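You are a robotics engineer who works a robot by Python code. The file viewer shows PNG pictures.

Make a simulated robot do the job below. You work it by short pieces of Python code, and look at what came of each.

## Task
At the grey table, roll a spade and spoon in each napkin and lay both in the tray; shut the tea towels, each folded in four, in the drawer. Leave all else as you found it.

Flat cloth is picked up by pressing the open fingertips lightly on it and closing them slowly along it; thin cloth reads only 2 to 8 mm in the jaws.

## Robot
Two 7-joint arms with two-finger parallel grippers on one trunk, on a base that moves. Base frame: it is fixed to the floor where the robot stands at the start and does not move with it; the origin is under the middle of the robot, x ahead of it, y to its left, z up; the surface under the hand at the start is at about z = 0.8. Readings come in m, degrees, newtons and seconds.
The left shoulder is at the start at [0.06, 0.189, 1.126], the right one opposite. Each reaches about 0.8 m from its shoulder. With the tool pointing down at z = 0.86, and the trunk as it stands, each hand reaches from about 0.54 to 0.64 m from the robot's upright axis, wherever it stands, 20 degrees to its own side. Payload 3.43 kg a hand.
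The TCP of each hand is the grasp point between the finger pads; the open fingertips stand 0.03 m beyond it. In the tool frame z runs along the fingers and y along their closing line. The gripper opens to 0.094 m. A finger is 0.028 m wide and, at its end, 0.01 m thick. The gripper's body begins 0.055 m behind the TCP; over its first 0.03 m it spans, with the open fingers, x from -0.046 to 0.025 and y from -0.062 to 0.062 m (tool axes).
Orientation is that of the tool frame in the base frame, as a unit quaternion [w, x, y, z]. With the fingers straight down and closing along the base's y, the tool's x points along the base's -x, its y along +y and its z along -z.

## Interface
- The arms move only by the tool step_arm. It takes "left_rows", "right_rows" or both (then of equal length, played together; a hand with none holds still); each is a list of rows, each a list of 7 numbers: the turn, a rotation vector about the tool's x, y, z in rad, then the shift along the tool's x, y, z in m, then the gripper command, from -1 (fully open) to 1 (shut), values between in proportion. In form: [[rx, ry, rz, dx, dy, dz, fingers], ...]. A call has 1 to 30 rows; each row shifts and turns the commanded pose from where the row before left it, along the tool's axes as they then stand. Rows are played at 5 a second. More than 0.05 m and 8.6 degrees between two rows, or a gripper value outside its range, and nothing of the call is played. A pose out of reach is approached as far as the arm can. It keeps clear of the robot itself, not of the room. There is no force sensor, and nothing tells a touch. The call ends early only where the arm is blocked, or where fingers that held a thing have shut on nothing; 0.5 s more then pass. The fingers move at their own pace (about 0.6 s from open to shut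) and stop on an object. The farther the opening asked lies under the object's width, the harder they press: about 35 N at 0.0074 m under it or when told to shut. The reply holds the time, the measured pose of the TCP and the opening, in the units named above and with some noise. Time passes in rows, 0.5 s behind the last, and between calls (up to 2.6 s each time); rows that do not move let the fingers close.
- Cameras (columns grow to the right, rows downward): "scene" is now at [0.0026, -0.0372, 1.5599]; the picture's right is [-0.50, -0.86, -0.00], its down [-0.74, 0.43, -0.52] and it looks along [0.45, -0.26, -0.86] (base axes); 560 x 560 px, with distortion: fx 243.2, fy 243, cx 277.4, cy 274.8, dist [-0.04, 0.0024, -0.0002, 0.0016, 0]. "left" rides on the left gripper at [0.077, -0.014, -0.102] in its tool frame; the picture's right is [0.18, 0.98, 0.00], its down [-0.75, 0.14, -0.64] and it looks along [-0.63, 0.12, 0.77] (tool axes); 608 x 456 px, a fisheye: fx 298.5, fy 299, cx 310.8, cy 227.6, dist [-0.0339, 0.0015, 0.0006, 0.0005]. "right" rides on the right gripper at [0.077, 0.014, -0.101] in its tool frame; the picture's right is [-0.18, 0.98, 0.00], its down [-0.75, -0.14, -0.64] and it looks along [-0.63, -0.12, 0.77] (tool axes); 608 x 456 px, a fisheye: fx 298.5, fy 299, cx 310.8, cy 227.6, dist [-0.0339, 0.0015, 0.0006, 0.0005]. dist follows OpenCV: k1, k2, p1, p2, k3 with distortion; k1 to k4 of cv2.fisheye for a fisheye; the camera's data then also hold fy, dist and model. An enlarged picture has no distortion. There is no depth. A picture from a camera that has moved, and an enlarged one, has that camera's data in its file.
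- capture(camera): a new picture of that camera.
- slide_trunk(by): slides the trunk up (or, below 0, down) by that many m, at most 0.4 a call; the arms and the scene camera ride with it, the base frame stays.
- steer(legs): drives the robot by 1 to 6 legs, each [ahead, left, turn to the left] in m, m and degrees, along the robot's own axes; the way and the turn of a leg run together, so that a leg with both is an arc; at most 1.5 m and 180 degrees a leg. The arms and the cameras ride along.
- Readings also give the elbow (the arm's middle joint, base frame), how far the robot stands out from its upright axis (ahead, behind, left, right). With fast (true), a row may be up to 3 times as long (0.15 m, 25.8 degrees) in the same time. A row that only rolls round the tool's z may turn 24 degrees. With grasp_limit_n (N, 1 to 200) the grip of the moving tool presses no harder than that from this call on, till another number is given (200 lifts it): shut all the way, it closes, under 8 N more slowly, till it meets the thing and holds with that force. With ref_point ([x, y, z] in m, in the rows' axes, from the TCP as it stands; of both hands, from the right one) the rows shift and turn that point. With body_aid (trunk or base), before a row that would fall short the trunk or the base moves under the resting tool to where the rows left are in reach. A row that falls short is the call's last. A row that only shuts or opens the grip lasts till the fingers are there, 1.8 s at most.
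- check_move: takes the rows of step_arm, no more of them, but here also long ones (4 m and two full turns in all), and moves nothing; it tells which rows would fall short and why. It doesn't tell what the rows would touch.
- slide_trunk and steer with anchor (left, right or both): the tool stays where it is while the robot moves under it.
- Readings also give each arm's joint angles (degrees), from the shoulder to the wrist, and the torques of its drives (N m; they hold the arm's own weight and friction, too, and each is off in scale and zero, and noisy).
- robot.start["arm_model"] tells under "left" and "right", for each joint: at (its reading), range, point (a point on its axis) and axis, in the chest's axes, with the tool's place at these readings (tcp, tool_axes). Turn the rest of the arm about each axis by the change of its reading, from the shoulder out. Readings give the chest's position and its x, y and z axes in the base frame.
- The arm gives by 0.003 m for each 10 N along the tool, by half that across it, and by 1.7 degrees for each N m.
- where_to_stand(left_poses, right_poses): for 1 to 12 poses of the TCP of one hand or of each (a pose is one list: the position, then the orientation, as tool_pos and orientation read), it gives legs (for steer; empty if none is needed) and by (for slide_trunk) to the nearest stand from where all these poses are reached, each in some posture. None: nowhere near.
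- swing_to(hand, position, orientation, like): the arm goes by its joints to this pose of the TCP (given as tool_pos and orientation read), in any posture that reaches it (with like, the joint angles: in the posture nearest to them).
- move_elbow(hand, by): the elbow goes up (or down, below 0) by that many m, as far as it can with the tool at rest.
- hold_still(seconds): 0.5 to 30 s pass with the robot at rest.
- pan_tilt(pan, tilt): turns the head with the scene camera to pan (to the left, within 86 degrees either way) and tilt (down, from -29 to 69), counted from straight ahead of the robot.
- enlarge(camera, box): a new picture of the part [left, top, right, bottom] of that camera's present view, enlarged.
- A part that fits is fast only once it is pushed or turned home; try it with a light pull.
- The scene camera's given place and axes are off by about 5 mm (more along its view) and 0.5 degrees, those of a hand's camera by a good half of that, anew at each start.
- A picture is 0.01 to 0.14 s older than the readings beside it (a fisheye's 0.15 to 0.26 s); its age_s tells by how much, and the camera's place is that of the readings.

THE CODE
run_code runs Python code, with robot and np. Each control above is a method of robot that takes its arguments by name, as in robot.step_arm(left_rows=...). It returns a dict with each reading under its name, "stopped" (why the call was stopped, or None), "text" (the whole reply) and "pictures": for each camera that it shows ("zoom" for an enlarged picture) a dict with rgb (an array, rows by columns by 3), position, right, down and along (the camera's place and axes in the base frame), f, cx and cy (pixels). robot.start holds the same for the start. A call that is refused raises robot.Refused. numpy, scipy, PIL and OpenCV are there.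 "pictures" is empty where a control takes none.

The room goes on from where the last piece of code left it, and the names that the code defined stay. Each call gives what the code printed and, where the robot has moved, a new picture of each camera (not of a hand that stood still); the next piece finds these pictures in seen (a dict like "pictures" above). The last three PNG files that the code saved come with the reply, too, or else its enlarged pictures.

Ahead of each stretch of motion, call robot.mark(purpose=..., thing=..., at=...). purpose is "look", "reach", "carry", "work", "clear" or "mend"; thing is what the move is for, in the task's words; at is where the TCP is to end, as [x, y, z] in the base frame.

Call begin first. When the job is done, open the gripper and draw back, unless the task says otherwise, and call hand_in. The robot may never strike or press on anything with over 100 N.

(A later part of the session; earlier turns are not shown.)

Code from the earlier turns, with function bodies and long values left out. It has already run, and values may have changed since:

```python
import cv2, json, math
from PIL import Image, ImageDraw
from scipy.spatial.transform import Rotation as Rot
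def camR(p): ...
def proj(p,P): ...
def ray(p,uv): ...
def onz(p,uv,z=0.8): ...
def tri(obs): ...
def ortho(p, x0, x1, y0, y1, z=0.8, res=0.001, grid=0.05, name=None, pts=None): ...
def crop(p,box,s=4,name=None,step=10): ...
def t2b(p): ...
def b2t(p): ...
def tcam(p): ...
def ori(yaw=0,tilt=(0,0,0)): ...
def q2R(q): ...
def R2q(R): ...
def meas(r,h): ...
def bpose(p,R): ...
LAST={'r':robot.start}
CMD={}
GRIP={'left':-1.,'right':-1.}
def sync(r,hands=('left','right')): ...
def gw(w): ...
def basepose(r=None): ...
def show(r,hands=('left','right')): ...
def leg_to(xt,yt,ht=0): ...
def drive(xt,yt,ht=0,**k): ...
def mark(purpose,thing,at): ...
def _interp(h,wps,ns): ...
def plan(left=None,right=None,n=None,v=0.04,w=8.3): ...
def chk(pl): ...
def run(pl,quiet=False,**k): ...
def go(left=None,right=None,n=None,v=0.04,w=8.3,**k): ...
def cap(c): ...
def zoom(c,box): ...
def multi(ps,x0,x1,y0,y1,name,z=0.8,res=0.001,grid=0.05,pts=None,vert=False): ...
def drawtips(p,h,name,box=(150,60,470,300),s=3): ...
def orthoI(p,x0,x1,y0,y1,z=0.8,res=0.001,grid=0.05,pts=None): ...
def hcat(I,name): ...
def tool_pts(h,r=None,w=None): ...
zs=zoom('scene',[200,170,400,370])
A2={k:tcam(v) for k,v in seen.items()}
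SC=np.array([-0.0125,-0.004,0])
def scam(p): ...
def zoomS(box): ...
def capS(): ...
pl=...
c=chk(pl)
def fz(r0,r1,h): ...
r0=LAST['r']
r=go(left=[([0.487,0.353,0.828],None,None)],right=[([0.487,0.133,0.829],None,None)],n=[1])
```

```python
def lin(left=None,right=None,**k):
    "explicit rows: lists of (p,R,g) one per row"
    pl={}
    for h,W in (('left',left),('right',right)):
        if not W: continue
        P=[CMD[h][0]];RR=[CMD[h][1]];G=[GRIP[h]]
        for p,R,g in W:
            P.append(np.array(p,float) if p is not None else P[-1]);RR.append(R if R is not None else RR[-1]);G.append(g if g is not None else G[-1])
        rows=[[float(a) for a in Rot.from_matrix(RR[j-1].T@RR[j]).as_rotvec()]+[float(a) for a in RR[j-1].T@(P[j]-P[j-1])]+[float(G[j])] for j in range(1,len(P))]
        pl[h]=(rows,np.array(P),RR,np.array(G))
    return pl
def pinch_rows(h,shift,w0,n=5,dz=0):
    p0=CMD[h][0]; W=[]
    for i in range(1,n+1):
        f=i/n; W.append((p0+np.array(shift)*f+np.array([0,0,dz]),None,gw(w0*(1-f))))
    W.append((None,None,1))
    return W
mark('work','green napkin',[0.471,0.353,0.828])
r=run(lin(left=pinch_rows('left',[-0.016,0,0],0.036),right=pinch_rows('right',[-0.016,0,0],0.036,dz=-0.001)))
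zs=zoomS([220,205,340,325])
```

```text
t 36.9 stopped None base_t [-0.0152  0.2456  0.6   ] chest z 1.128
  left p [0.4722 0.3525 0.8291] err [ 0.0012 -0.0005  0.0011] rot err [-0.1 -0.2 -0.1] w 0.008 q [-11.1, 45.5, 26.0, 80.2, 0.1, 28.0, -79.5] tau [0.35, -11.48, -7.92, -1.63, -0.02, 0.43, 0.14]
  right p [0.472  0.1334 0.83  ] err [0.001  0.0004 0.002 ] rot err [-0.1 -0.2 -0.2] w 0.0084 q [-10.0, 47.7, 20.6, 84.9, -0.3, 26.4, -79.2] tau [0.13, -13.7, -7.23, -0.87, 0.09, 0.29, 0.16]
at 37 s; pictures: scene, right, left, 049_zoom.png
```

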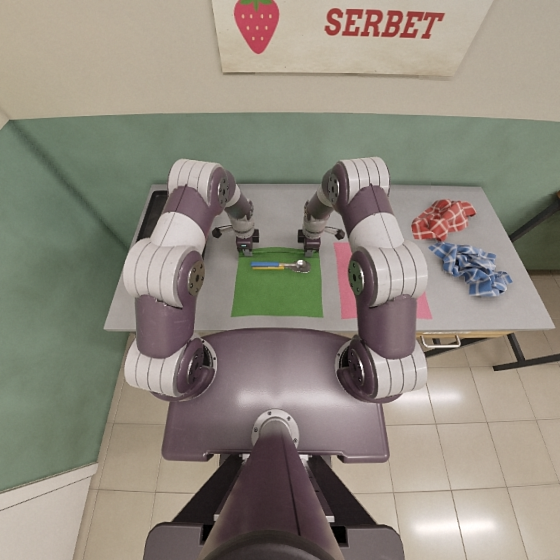

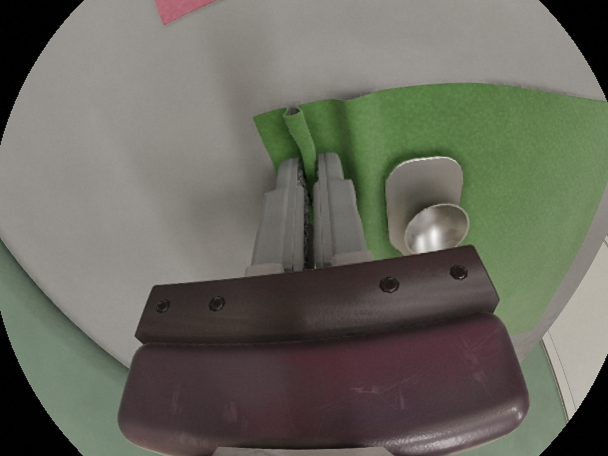

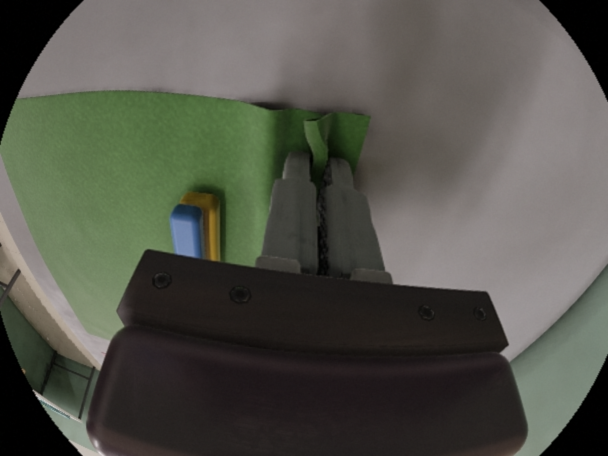

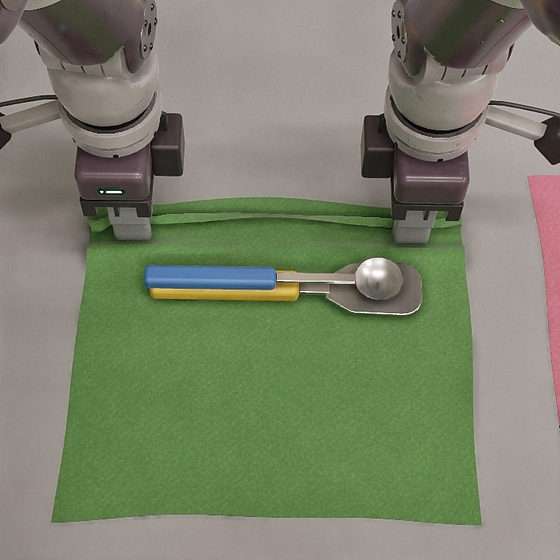

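```python
def tipwp(x,y,z,yaw,a,g=None,ax='y'):
    R=ori(yaw,(0,a,0) if ax=='y' else (a,0,0)); return (np.array([x,y,z])-0.03*R[:,2],R,g)
def tip(h): return CMD[h][0]+0.03*CMD[h][1][:,2]
print(onz(zs,[(150,300),(298,300),(340,313),(418,313)],0.804))
arc=[(0.468,0.815,-5),(0.452,0.835,-22),(0.432,0.843,-38),(0.414,0.838,-50)]
mark('work','green napkin',[0.39,0.353,0.857])
pl=plan(left=[tipwp(x,0.353,z,-90,a,1) for x,z,a in arc],right=[tipwp(x,0.133,z,90,a,1) for x,z,a in arc],n=[2,3,3,3])
c=chk(pl)
if 'every row' in c['text']:
    r=run(pl); zs=zoomS([220,205,340,325])
```

```text
[[0.4009 0.3341 0.804 ]
 [0.4016 0.2207 0.804 ]
 [0.3905 0.1888 0.804 ]
 [0.3909 0.1294 0.804 ]]
check 11 rows: every row is in reach
t 40.4 stopped None base_t [-0.0153  0.2456  0.6   ] chest z 1.1276
  left p [0.3917 0.3527 0.8571] err [ 0.0007 -0.0003 -0.0002] rot err [-0.1  0.  -0. ] w 0.0019 q [-23.4, -6.5, 95.3, 84.7, -154.6, 44.2, 86.6] tau [0.18, -6.52, -8.31, -1.54, 0.04, 1.13, 0.15]
  right p [0.3917 0.133  0.8574] err [0.0007 0.     0.0001] rot err [-0.  -0.1 -0.1] w 0.008 q [-22.0, -6.5, 95.0, 85.9, -155.7, 45.0, 87.0] tau [0.04, -6.97, -7.89, -1.2, 0.09, 1.02, 0.13]
at 40 s; pictures: scene, right, left, 053_zoom.png
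```

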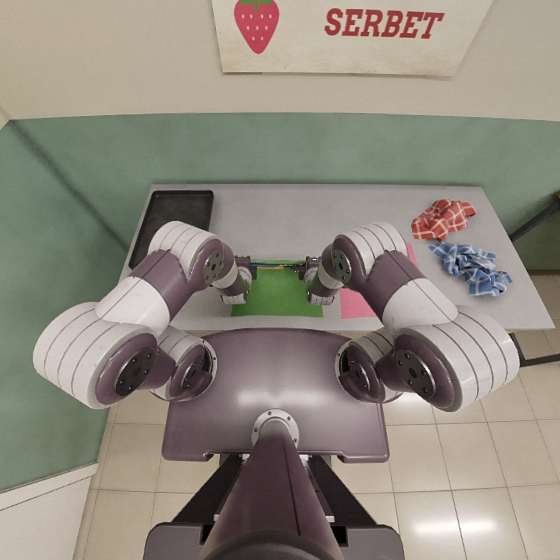

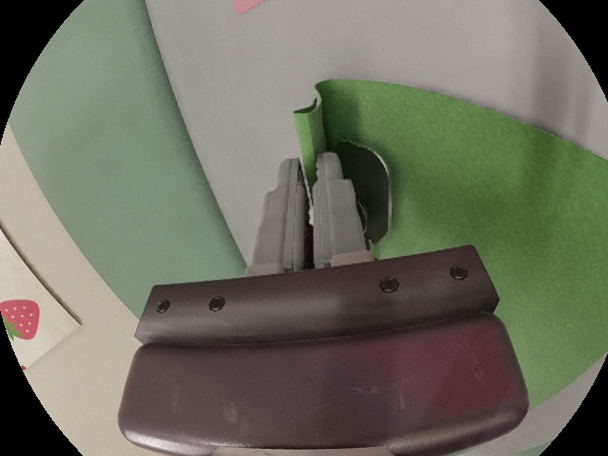

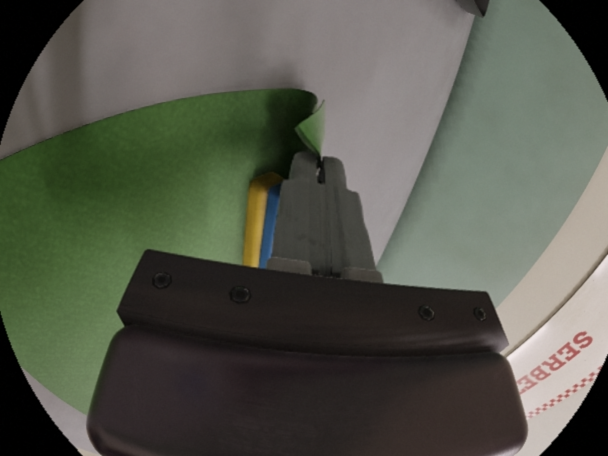

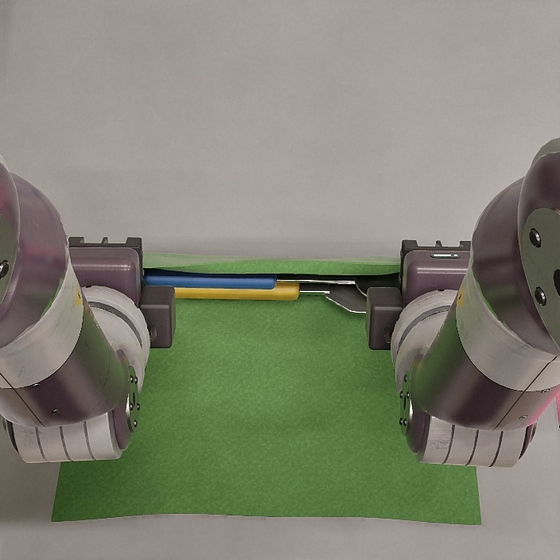

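```python
zl=zoom('left',[220,50,400,230]); zr=zoom('right',[230,50,410,230])
def mark_pts(p,pts,s=1,col=(0,255,255)):
    I=Image.fromarray(p['rgb']); 
    if s!=1: I=I.resize((int(I.width*s),int(I.height*s)),Image.BICUBIC)
    D=ImageDraw.Draw(I)
    for i,(u,v) in enumerate(proj(p,np.array(pts))):
        a=(u+.5)*s;b=(v+.5)*s;D.ellipse([a-3,b-3,a+3,b+3],outline=col);D.text((a+4,b),str(i),fill=col)
    return I
def sideI(p,y,x0,x1,z0,z1,res=0.0003,grid=0.01):
    "view rectified on the upright plane y=const; right = +x, up = +z"
    H=int((z1-z0)/res);W=int((x1-x0)/res)
    Z,X=np.meshgrid(z1-(np.arange(H)+.5)*res,x0+(np.arange(W)+.5)*res,indexing='ij')
    uv=proj(p,np.stack([X,np.full_like(X,y),Z],-1)).astype(np.float32)
    I=Image.fromarray(cv2.remap(p['rgb'],uv[...,0],uv[...,1],cv2.INTER_CUBIC)).convert('RGBA');O=Image.new('RGBA',I.size,(0,0,0,0));D=ImageDraw.Draw(O)
    for x in np.arange(np.ceil(x0/grid)*grid,x1,grid): c=(x-x0)/res;D.line([(c,0),(c,H)],fill=(255,255,0,60));D.text((c+1,1),'%.2f'%x,fill=(255,255,0,255))
    for z in np.arange(np.ceil(z0/grid)*grid,z1,grid): c=(z1-z)/res;D.line([(0,c),(W,c)],fill=(255,255,0,60));D.text((1,c-11),'%.2f'%z,fill=(255,255,0,255))
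    return Image.alpha_composite(I,O).convert('RGB')
hcat([zl['rgb'],zr['rgb']],'z1.png')
hcat([sideI(zl,0.391,0.36,0.48,0.78,0.88,res=0.0002),sideI(zr,0.093,0.36,0.48,0.78,0.88,res=0.0002)],'z2.png')
```

```text
at 41 s; pictures: z1.png, z2.png
```

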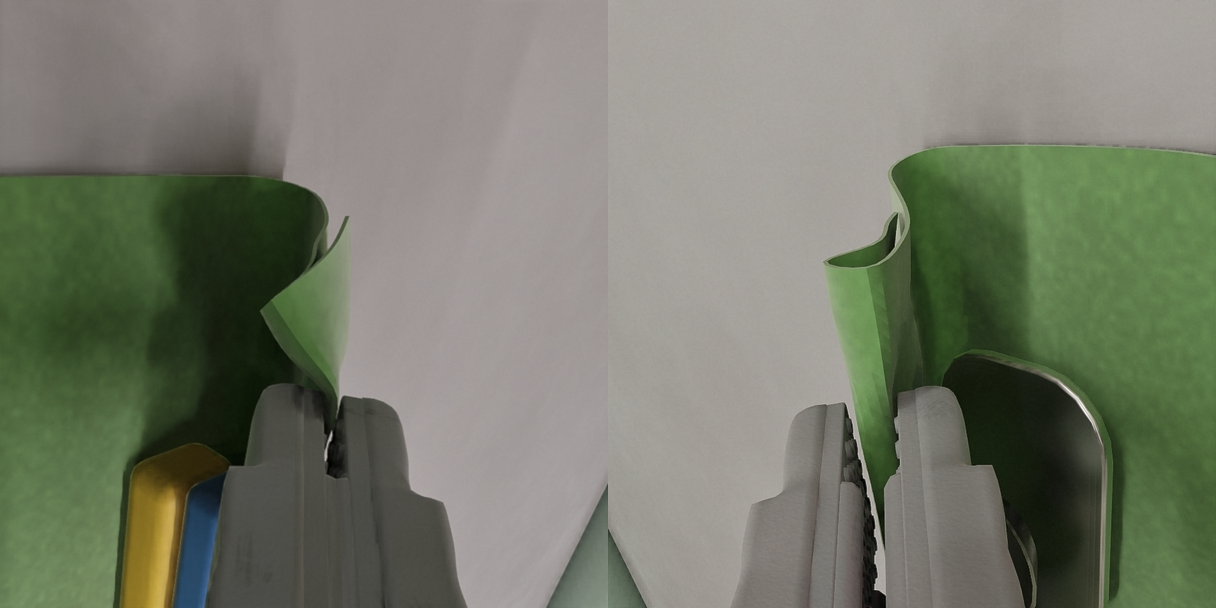

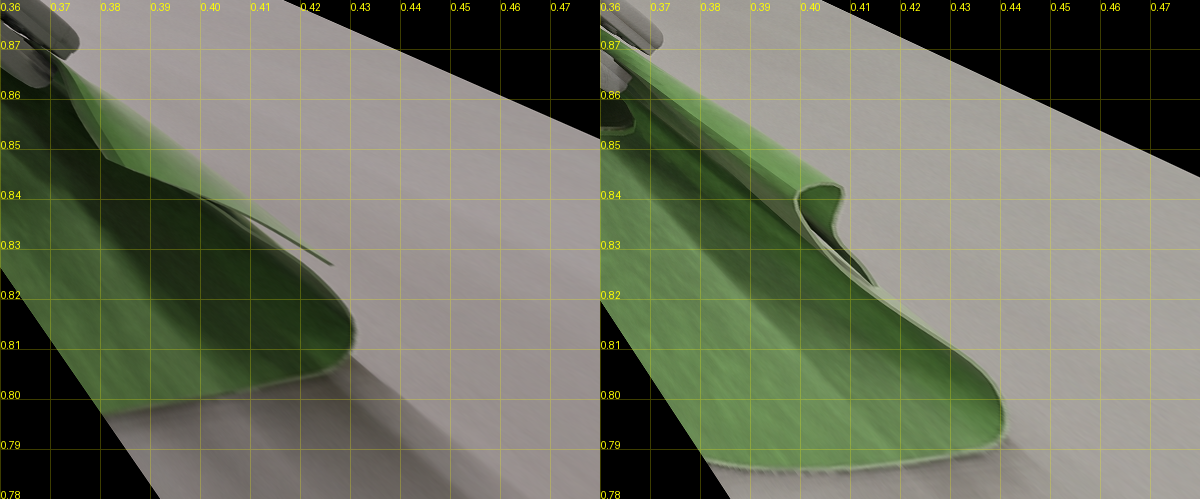

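```python
mark('work','green napkin',[0.381,0.353,0.851])
seq=[(0.404,0.832,-52,1),(0.404,0.832,-52,gw(0.016)),(0.375,0.845,-48,gw(0.024))]
pl=plan(left=[tipwp(x,0.354,z,-90,a,g) for x,z,a,g in seq],right=[tipwp(x,0.130,z,90,a,g) for x,z,a,g in seq],n=[2,2,4])
c=chk(pl)
if 'every row' in c['text']:
    r=run(pl); zs=zoomS([220,205,340,325])
    zl=zoom('left',[220,20,440,240]); zr=zoom('right',[180,20,400,240])
    hcat([zl['rgb'],zr['rgb'],zs['rgb']],'z1.png')
```

```text
check 8 rows: every row is in reach
t 43.1 stopped None base_t [-0.0153  0.2456  0.6   ] chest z 1.1318
  left p [0.3522 0.3539 0.8652] err [-0.0005 -0.0001  0.0001] rot err [-0.1  0.2 -0. ] w 0.0239 q [-27.3, -10.0, 93.2, 95.5, -152.7, 46.7, 89.4] tau [0.88, -4.69, -8.3, -1.22, -0.07, 1.0, 0.15]
  right p [0.3524 0.1295 0.8656] err [-0.0003 -0.0005  0.0005] rot err [-0.   0.1  0.1] w 0.0224 q [-25.1, -9.5, 92.4, 97.1, -154.7, 47.9, 89.9] tau [0.46, -5.95, -7.39, -0.93, 0.08, 0.97, 0.1]
at 43 s; pictures: scene, right, left, z1.png
```

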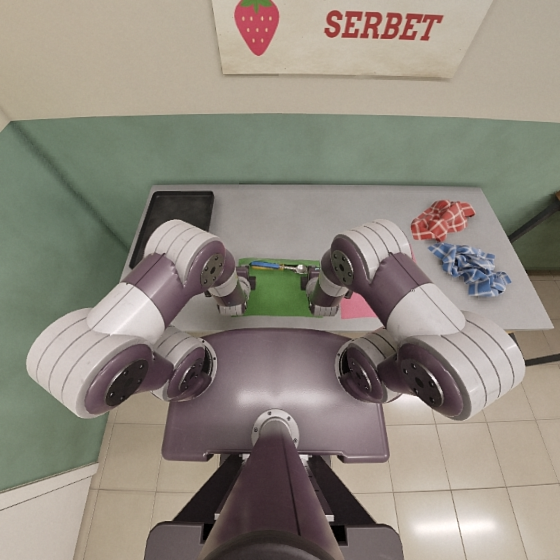

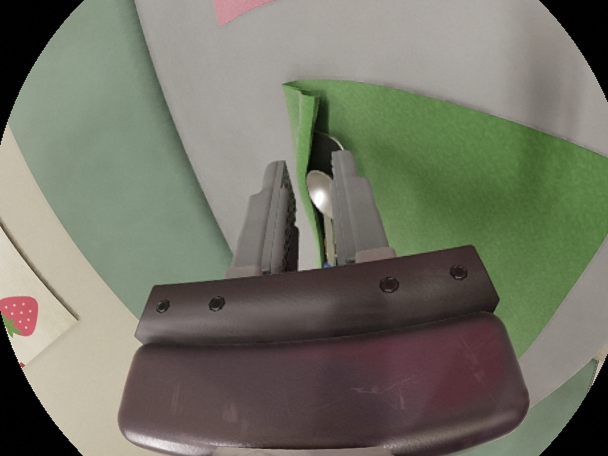

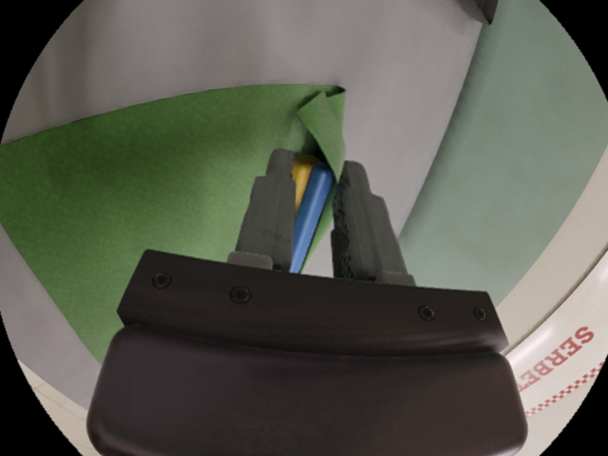

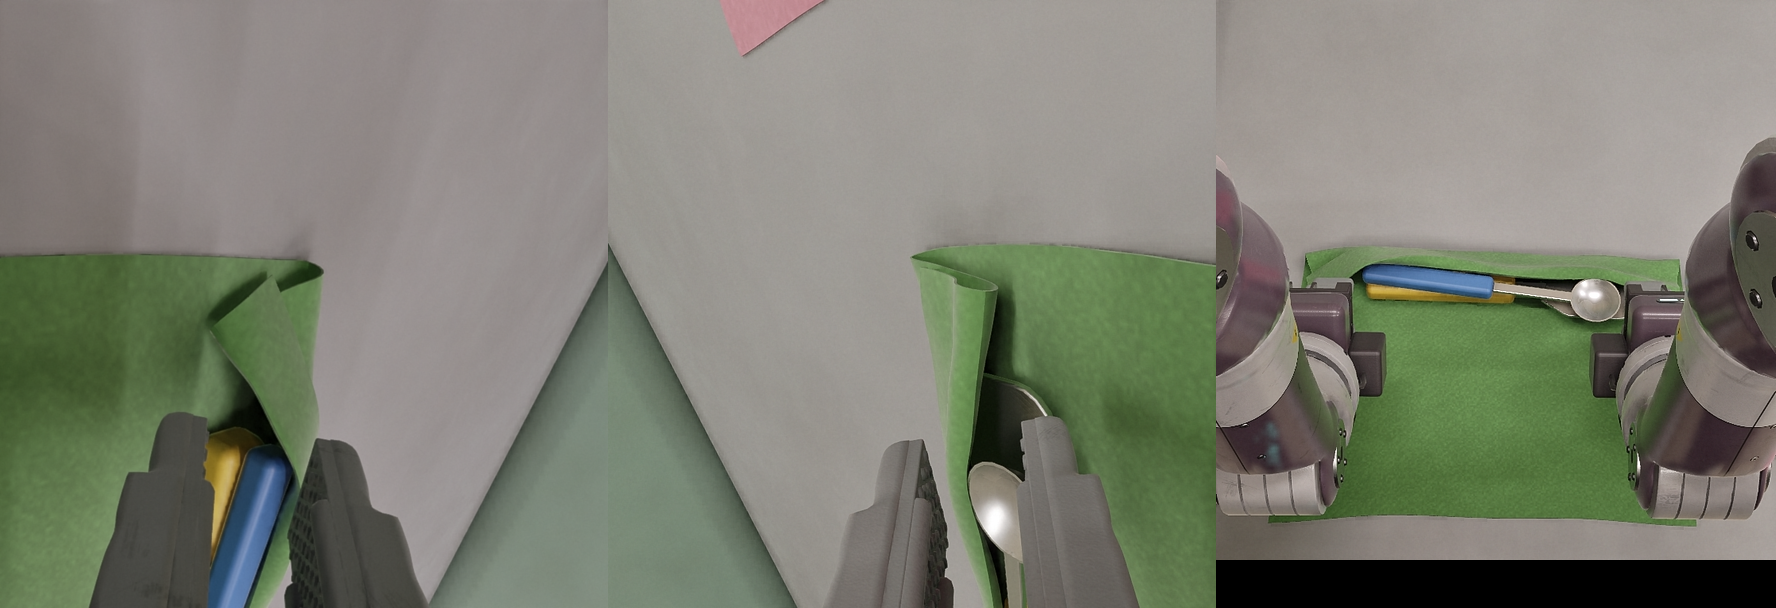

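```python
za=zoomS([232,235,282,285]); zb=zoomS([268,235,318,285])
hcat([Image.fromarray(za['rgb']).resize((840,840),Image.BICUBIC),Image.fromarray(zb['rgb']).resize((840,840),Image.BICUBIC)],'z1.png')
zl=zoom('left',[260,70,380,190]); zr=zoom('right',[250,70,370,190])
hcat([zl['rgb'],zr['rgb']],'z2.png')
hcat([orthoI(zs,0.36,0.48,0.07,0.42,z=0.81,res=0.00025,grid=0.01)],'z3.png')
```

```text
at 43 s; pictures: z1.png, z2.png, z3.png
```

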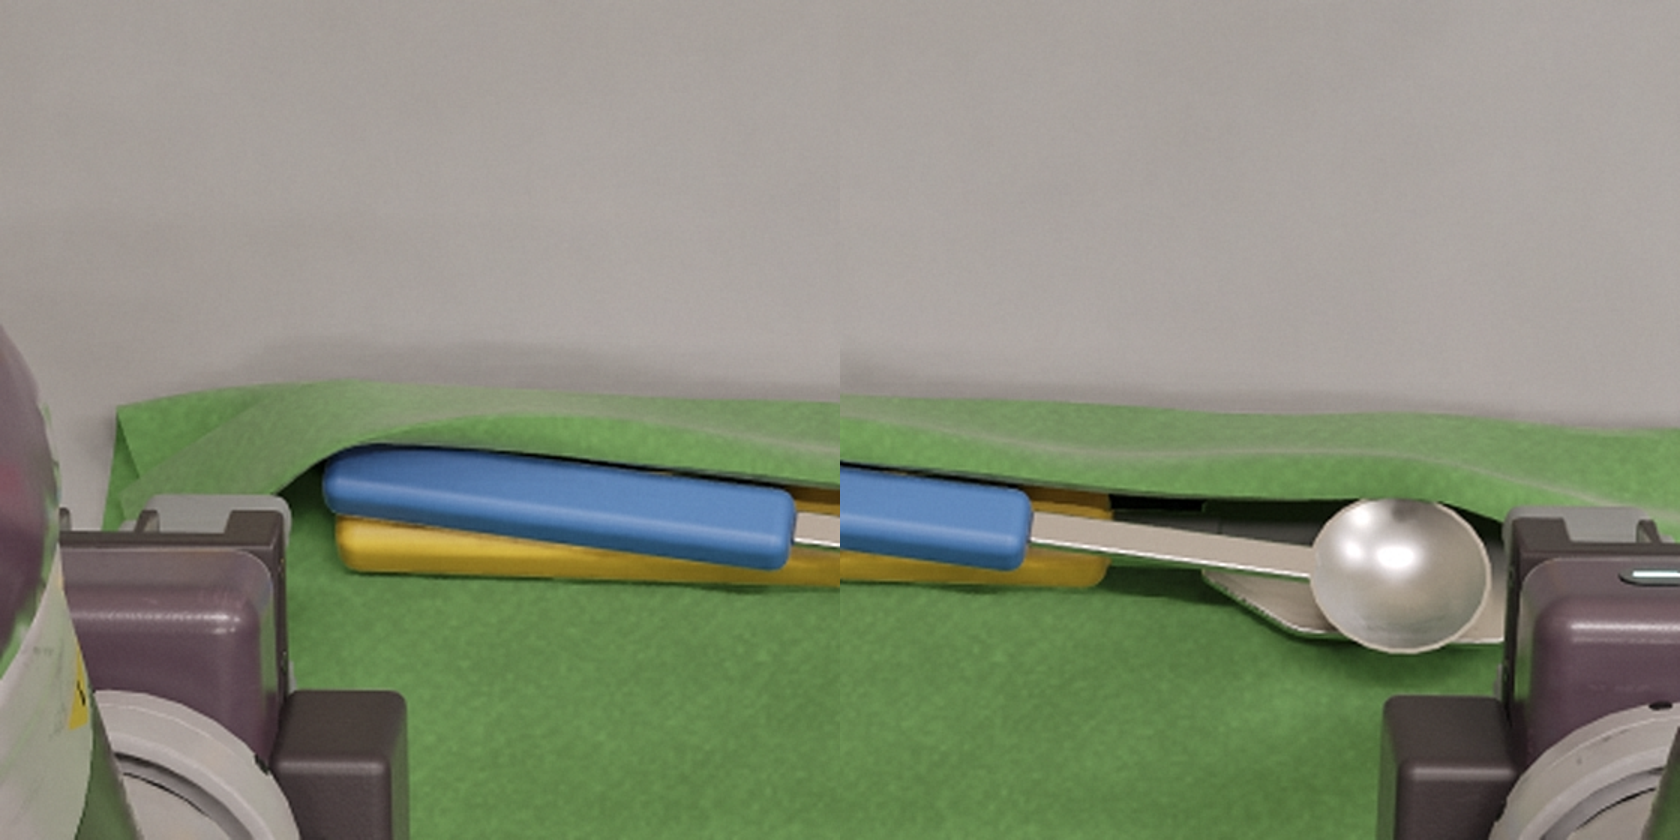

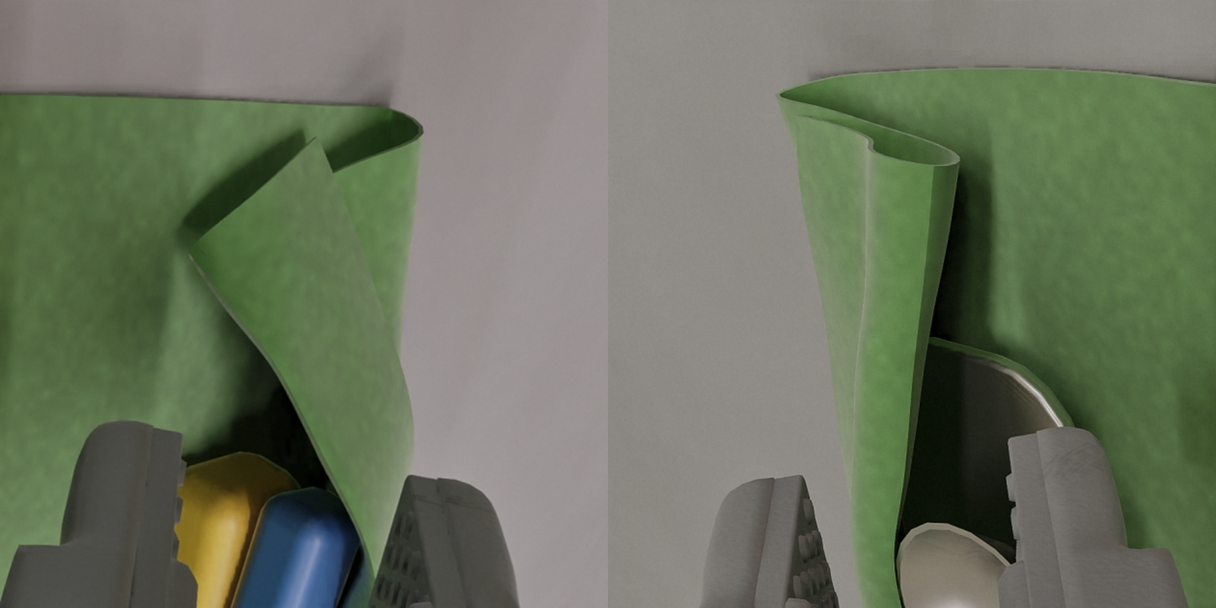

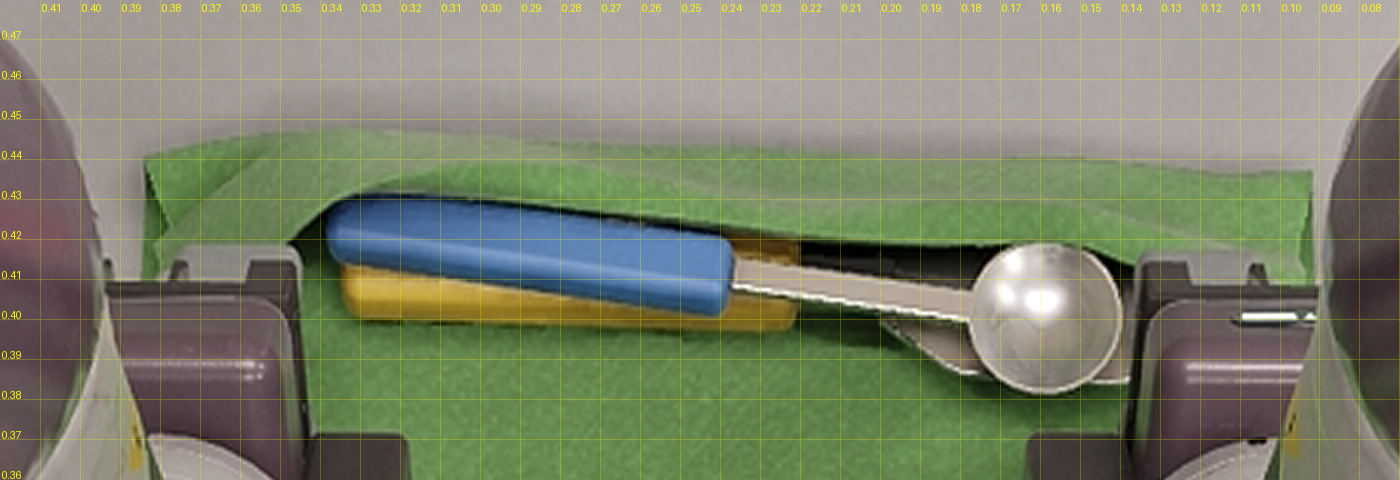

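```python
zl2=zoom('left',[220,40,400,220]); zr2=zoom('right',[230,40,410,220])
hcat([sideI(zl2,0.385,0.36,0.47,0.78,0.86,res=0.00018),sideI(zr2,0.099,0.36,0.47,0.78,0.86,res=0.00018)],'z2.png')
print(zl2['position'],zr2['position'])
# crest line against cutlery: rays of left camera
print(tri([(zl,(262,352)),(za,(285*560/840,492*560/840))]))
print(tri([(zr,(945-608,250)),(zb,((1500-840)*560/840,522*560/840))]))
print(tri([(zr,(780-608,95)),(zs,(1680-1216,260))]), tri([(zl,(423,130)),(za,(118*560/840,406*560/840))]))
```

```text
[0.2667 0.4314 0.9232] [0.2673 0.0516 0.9225]
(array([0.4287, 0.3489, 0.7964]), [array([-8.7,  4.8]), array([-3.2, -4. ])])
(array([0.4392, 0.1283, 0.7733]), [array([26. , 16.1]), array([  9.7, -12.1])])
(array([0.4382, 0.091 , 0.8058]), [array([-4.5, -4. ]), array([-0.9,  0.7])]) (array([0.4435, 0.3854, 0.8071]), [array([-8.8,  7.4]), array([-4. , -3.2])])
at 43 s; pictures: z2.png
```

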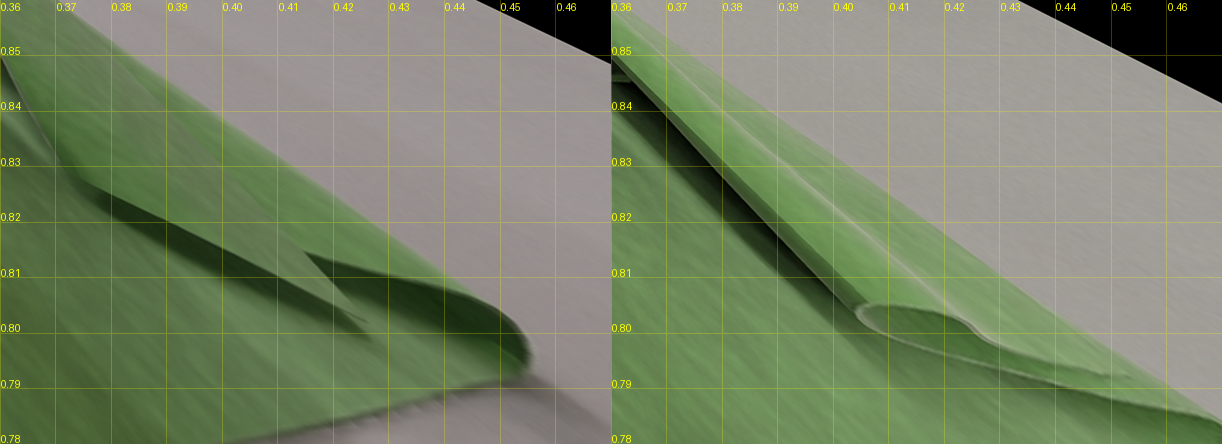

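```python
mark('mend','green napkin',[0.427,0.366,0.831])
pl=plan(left=[tipwp(0.424,0.365,0.835,-90,-4,gw(0.002)),([0.427,0.366,0.8305],ori(-90),1)],
        right=[tipwp(0.424,0.110,0.835,90,-4,gw(0.002)),([0.427,0.109,0.8305],ori(90),1)],n=[0,4])
c=chk(pl)
if 'every row' in c['text']:
    r=run(pl); zs=zoomS([220,205,340,325])
```

```text
check 10 rows: every row is in reach
t 48.8 stopped None base_t [-0.0153  0.2456  0.6   ] chest z 1.1306
  left p [0.4277 0.366  0.8304] err [ 0.0007 -0.     -0.0001] rot err [-0.1  0.2  0.1] w 0.0 q [-10.3, 34.6, 39.1, 83.6, 0.4, 22.7, -80.3] tau [0.72, -12.34, -9.02, -2.24, -0.05, 0.01, 0.14]
  right p [0.4275 0.1087 0.8314] err [ 0.0005 -0.0003  0.0009] rot err [-0.1 -0.2 -0. ] w 0.0 q [-7.7, 67.0, -25.4, 122.9, -0.5, 15.2, -81.5] tau [0.64, -14.43, -6.49, -0.75, 0.08, 0.03, 0.15]
at 49 s; pictures: scene, right, left, 071_zoom.png
```

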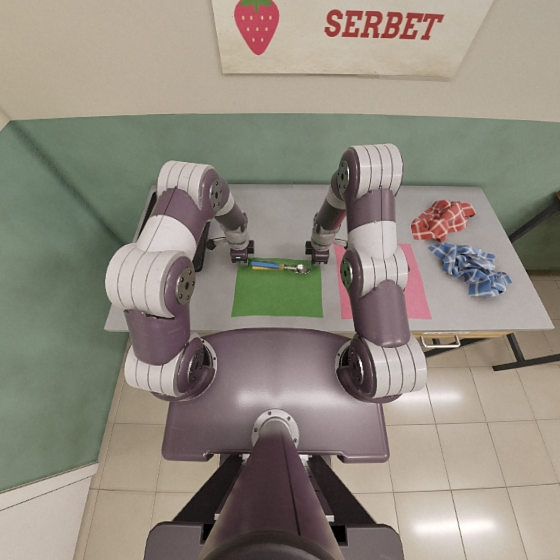

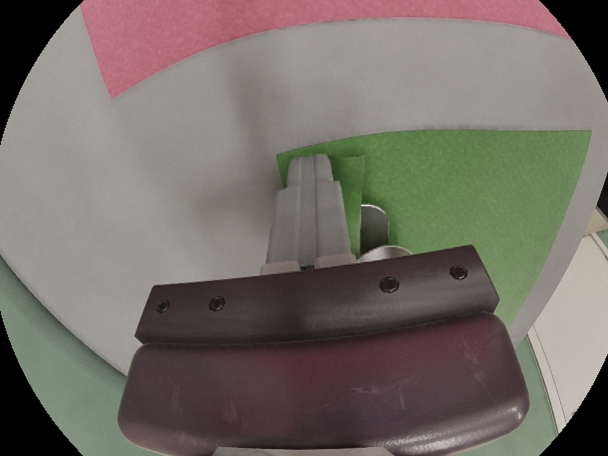

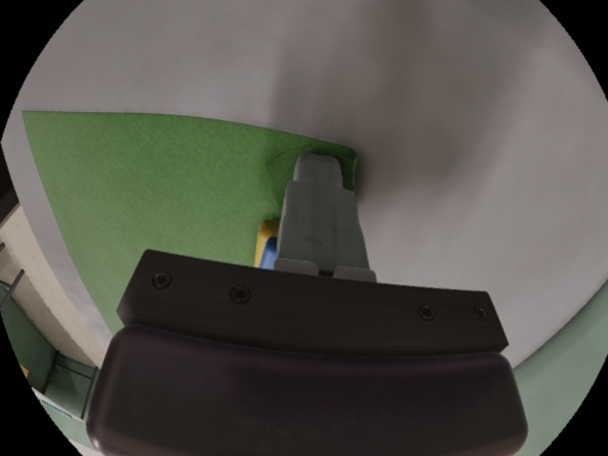

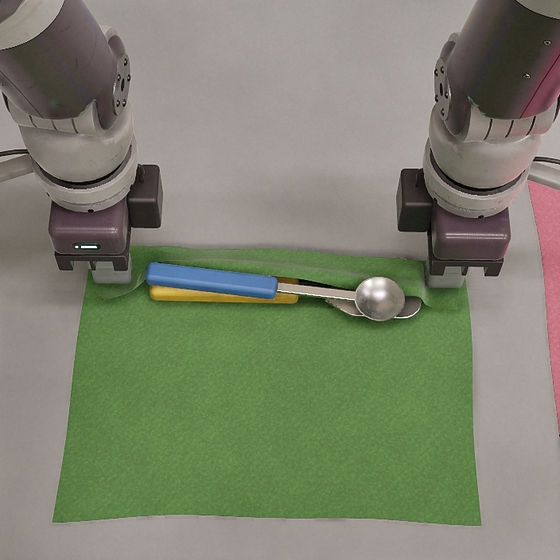

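```python
mark('mend','green napkin',[0.452,0.366,0.829])
r=go(left=[([0.429,0.366,0.829],None,1),([0.452,0.366,0.8288],None,1)],right=[([0.429,0.109,0.830],None,1),([0.452,0.109,0.8298],None,1)],n=[1,3])
zs=zoomS([220,205,340,325])
```

```text
t 50.0 stopped None base_t [-0.0153  0.2456  0.6   ] chest z 1.1304
  left p [0.4521 0.3652 0.8303] err [ 0.0001 -0.0008  0.0015] rot err [-0.1  0.2  0.1] w 0.0 q [-9.8, 38.7, 36.2, 78.5, 0.3, 26.7, -80.7] tau [0.68, -11.66, -8.62, -2.37, -0.1, -0.31, 0.15]
  right p [0.4522 0.1088 0.8313] err [ 0.0002 -0.0002  0.0015] rot err [-0.1 -0.1 -0. ] w 0.0 q [-7.2, 69.2, -26.0, 116.6, -0.5, 20.0, -82.0] tau [0.55, -15.05, -7.1, -1.41, 0.04, -0.15, 0.13]
at 50 s; pictures: scene, right, left, 074_zoom.png
```

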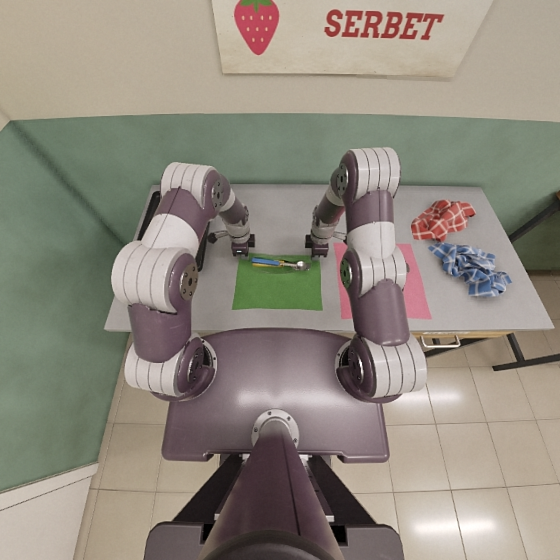

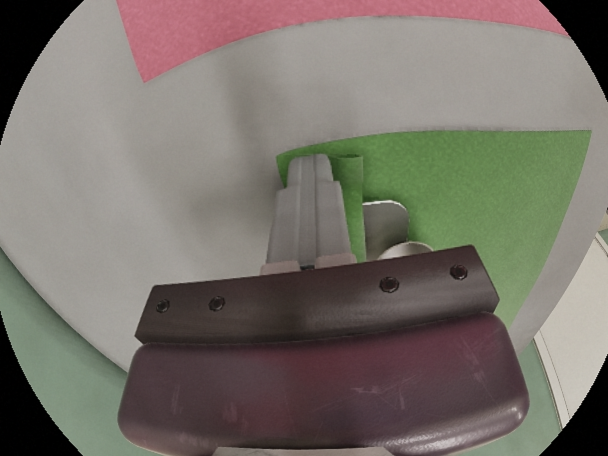

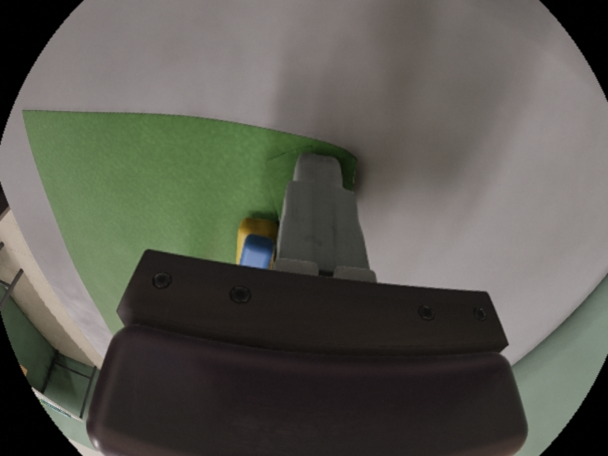

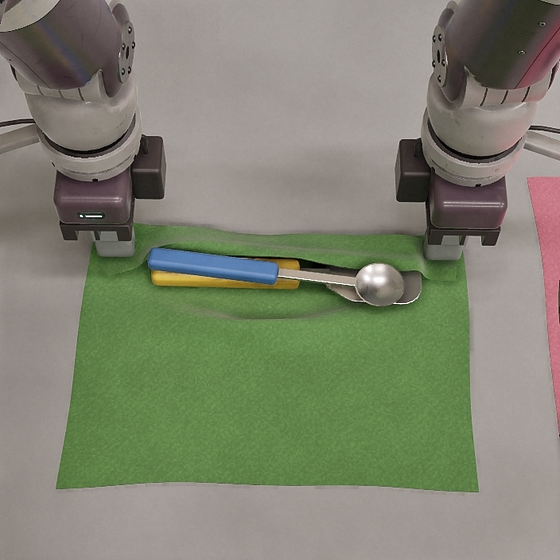

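```python
mark('mend','green napkin',[0.460,0.366,0.828])
def spread(h,y,yaw,z):
    W=[([0.450,y,0.842],ori(yaw),1),([0.435,y,0.843],ori(yaw,(0,-1.2,0)),gw(0.032)),([0.4295,y,0.838],None,None),([0.4295,y,0.832],None,None),([0.4295,y,z],None,None),(None,None,None)]
    for i in range(1,9):
        f=i/8; W.append(([0.4295+0.031*min(1,f+0.06),y,z-0.0003*f],ori(yaw,(0,-1.2+f,0)),gw(0.032+0.062*f)))
    return W
r=run(lin(left=spread('left',0.364,-90,0.8283),right=spread('right',0.109,90,0.829)))
zs=zoomS([220,205,340,325])
```

```text
t 53.3 stopped None base_t [-0.0153  0.2456  0.6   ] chest z 1.1304
  left p [0.4606 0.3633 0.8291] err [ 0.0001 -0.0007  0.0011] rot err [0.  0.4 0.1] w 0.0939 q [-9.9, 40.3, 35.2, 76.7, 0.1, 28.0, -80.4] tau [0.61, -12.15, -8.59, -2.4, -0.05, -0.6, 0.14]
  right p [0.4607 0.1091 0.8302] err [0.0002 0.0001 0.0015] rot err [-0.1  0.4 -0. ] w 0.0939 q [-7.0, 69.6, -25.0, 113.6, -0.1, 21.9, -82.6] tau [0.86, -15.35, -7.16, -1.44, 0.08, -0.29, 0.11]
at 53 s; pictures: scene, right, left, 077_zoom.png
```

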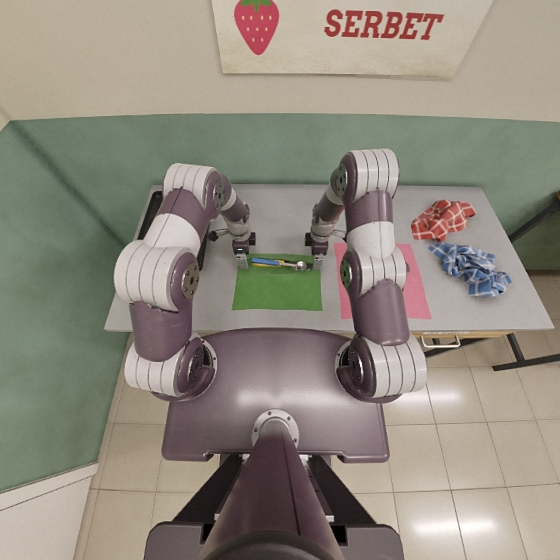

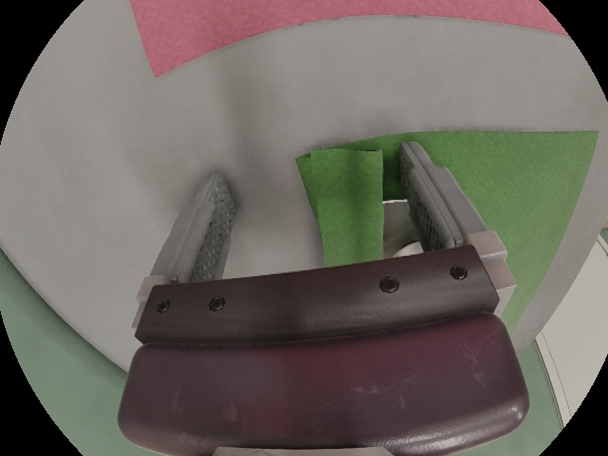

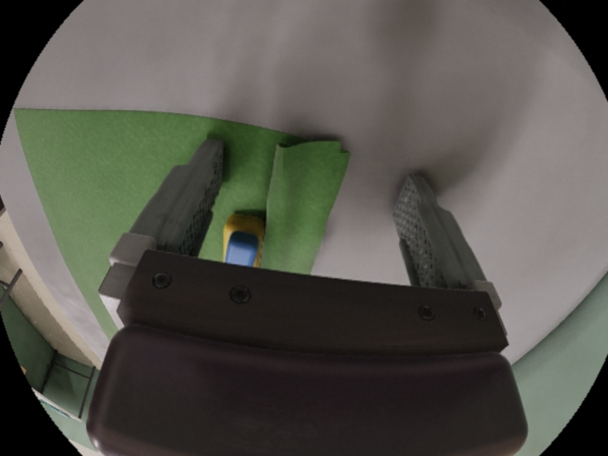

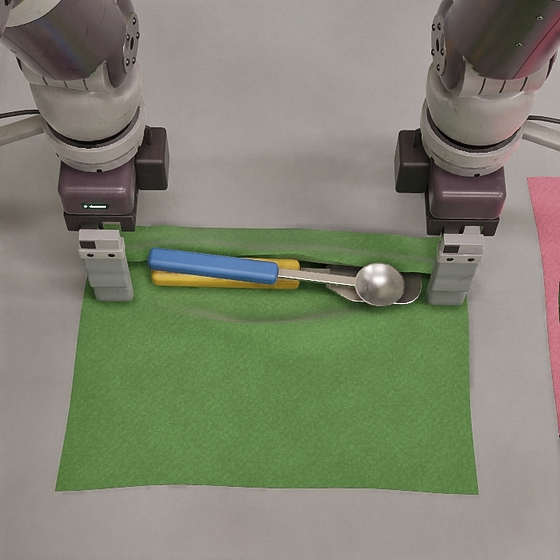

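```python
zl=zoom('left',[230,110,380,260]); zr=zoom('right',[270,110,420,260])
hcat([zl['rgb'],zr['rgb']],'z1.png')
cl=cap('left');cr=cap('right')
hcat([orthoI(cl,0.38,0.52,0.28,0.42,z=0.804,res=0.00025,grid=0.01),orthoI(cr,0.38,0.52,0.07,0.21,z=0.798,res=0.00025,grid=0.01)],'z2.png')
hcat([orthoI(zs,0.37,0.49,0.07,0.42,z=0.806,res=0.00025,grid=0.01)],'z3.png')
```

```text
at 53 s; pictures: z1.png, z2.png, z3.png
```

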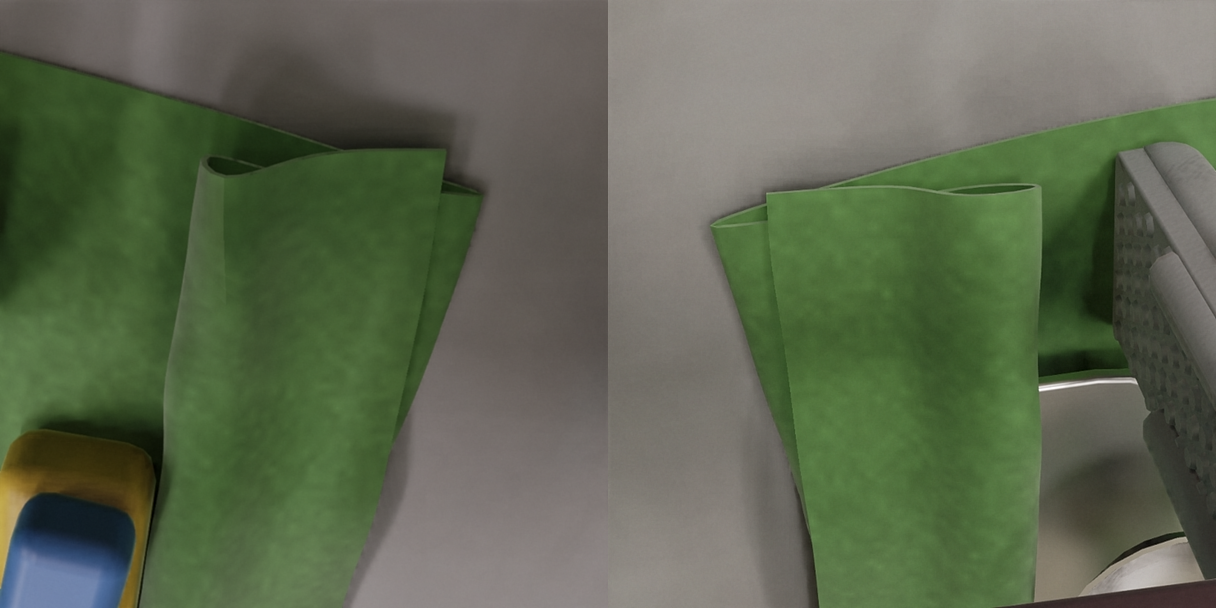

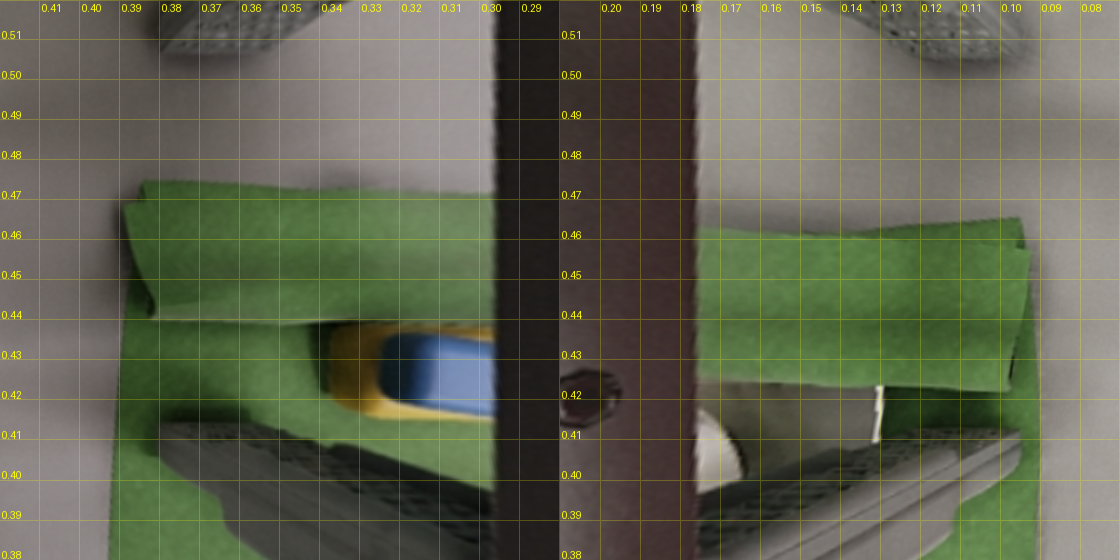

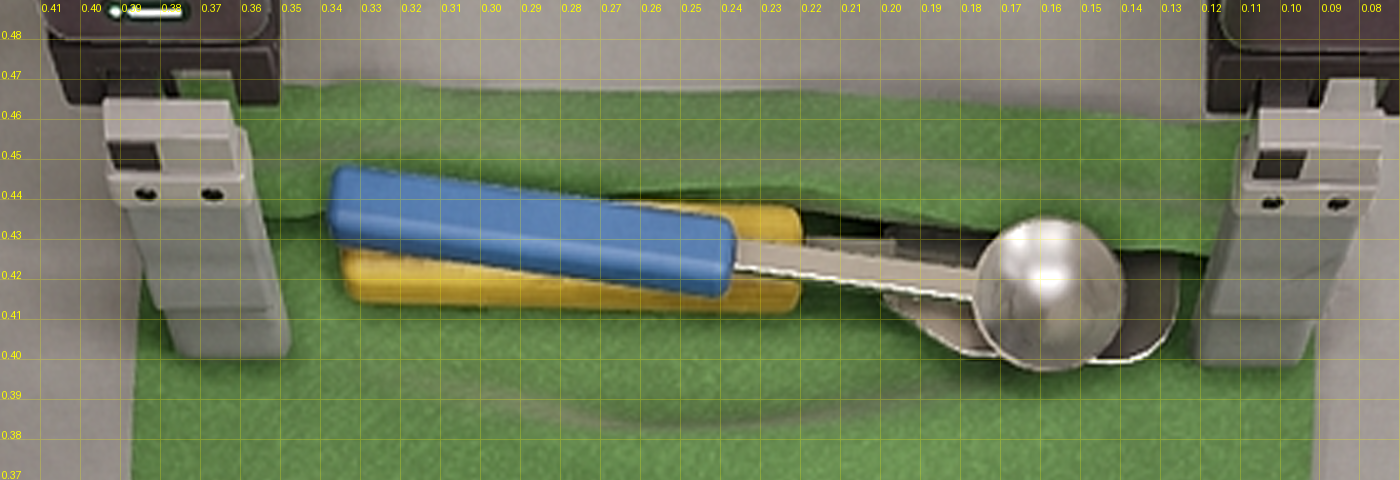

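```python
mark('mend','spade and spoon',[0.424,0.255,0.86])
pl=plan(left=[([0.457,0.36,0.862],ori(-90),gw(0.07)),([0.424,0.255,0.862],ori(-90),gw(0.029))],
        right=[([0.455,0.108,0.862],ori(90),gw(0.07)),([0.34,0.10,0.875],ori(90),gw(0.03))],n=[2,4])
c=chk(pl)
if 'every row' in c['text']:
    r=run(pl); cl=cap('left')
    hcat([orthoI(cl,0.37,0.49,0.16,0.37,z=0.812,res=0.00025,grid=0.01,pts=[CMD['left'][0]])],'z2.png')
```

```text
check 6 rows: every row is in reach
t 55.1 stopped None base_t [-0.0153  0.2456  0.6   ] chest z 1.1304
  left p [0.4252 0.2546 0.8618] err [ 0.0012 -0.0004 -0.0002] rot err [0.1 0.2 0.1] w 0.0289 q [-25.6, 35.3, 34.3, 79.8, -0.1, 30.8, -64.5] tau [0.61, -13.54, -9.68, -2.63, 0.05, 0.02, 0.13]
  right p [0.3412 0.0999 0.8753] err [ 0.0012 -0.0001  0.0003] rot err [-0.  -0.2 -0. ] w 0.03 q [-8.3, 50.7, -18.6, 142.7, -0.8, 4.9, -80.5] tau [0.1, -12.72, -5.29, -0.05, 0.1, 0.1, 0.16]
at 55 s; pictures: scene, right, left, z2.png
```

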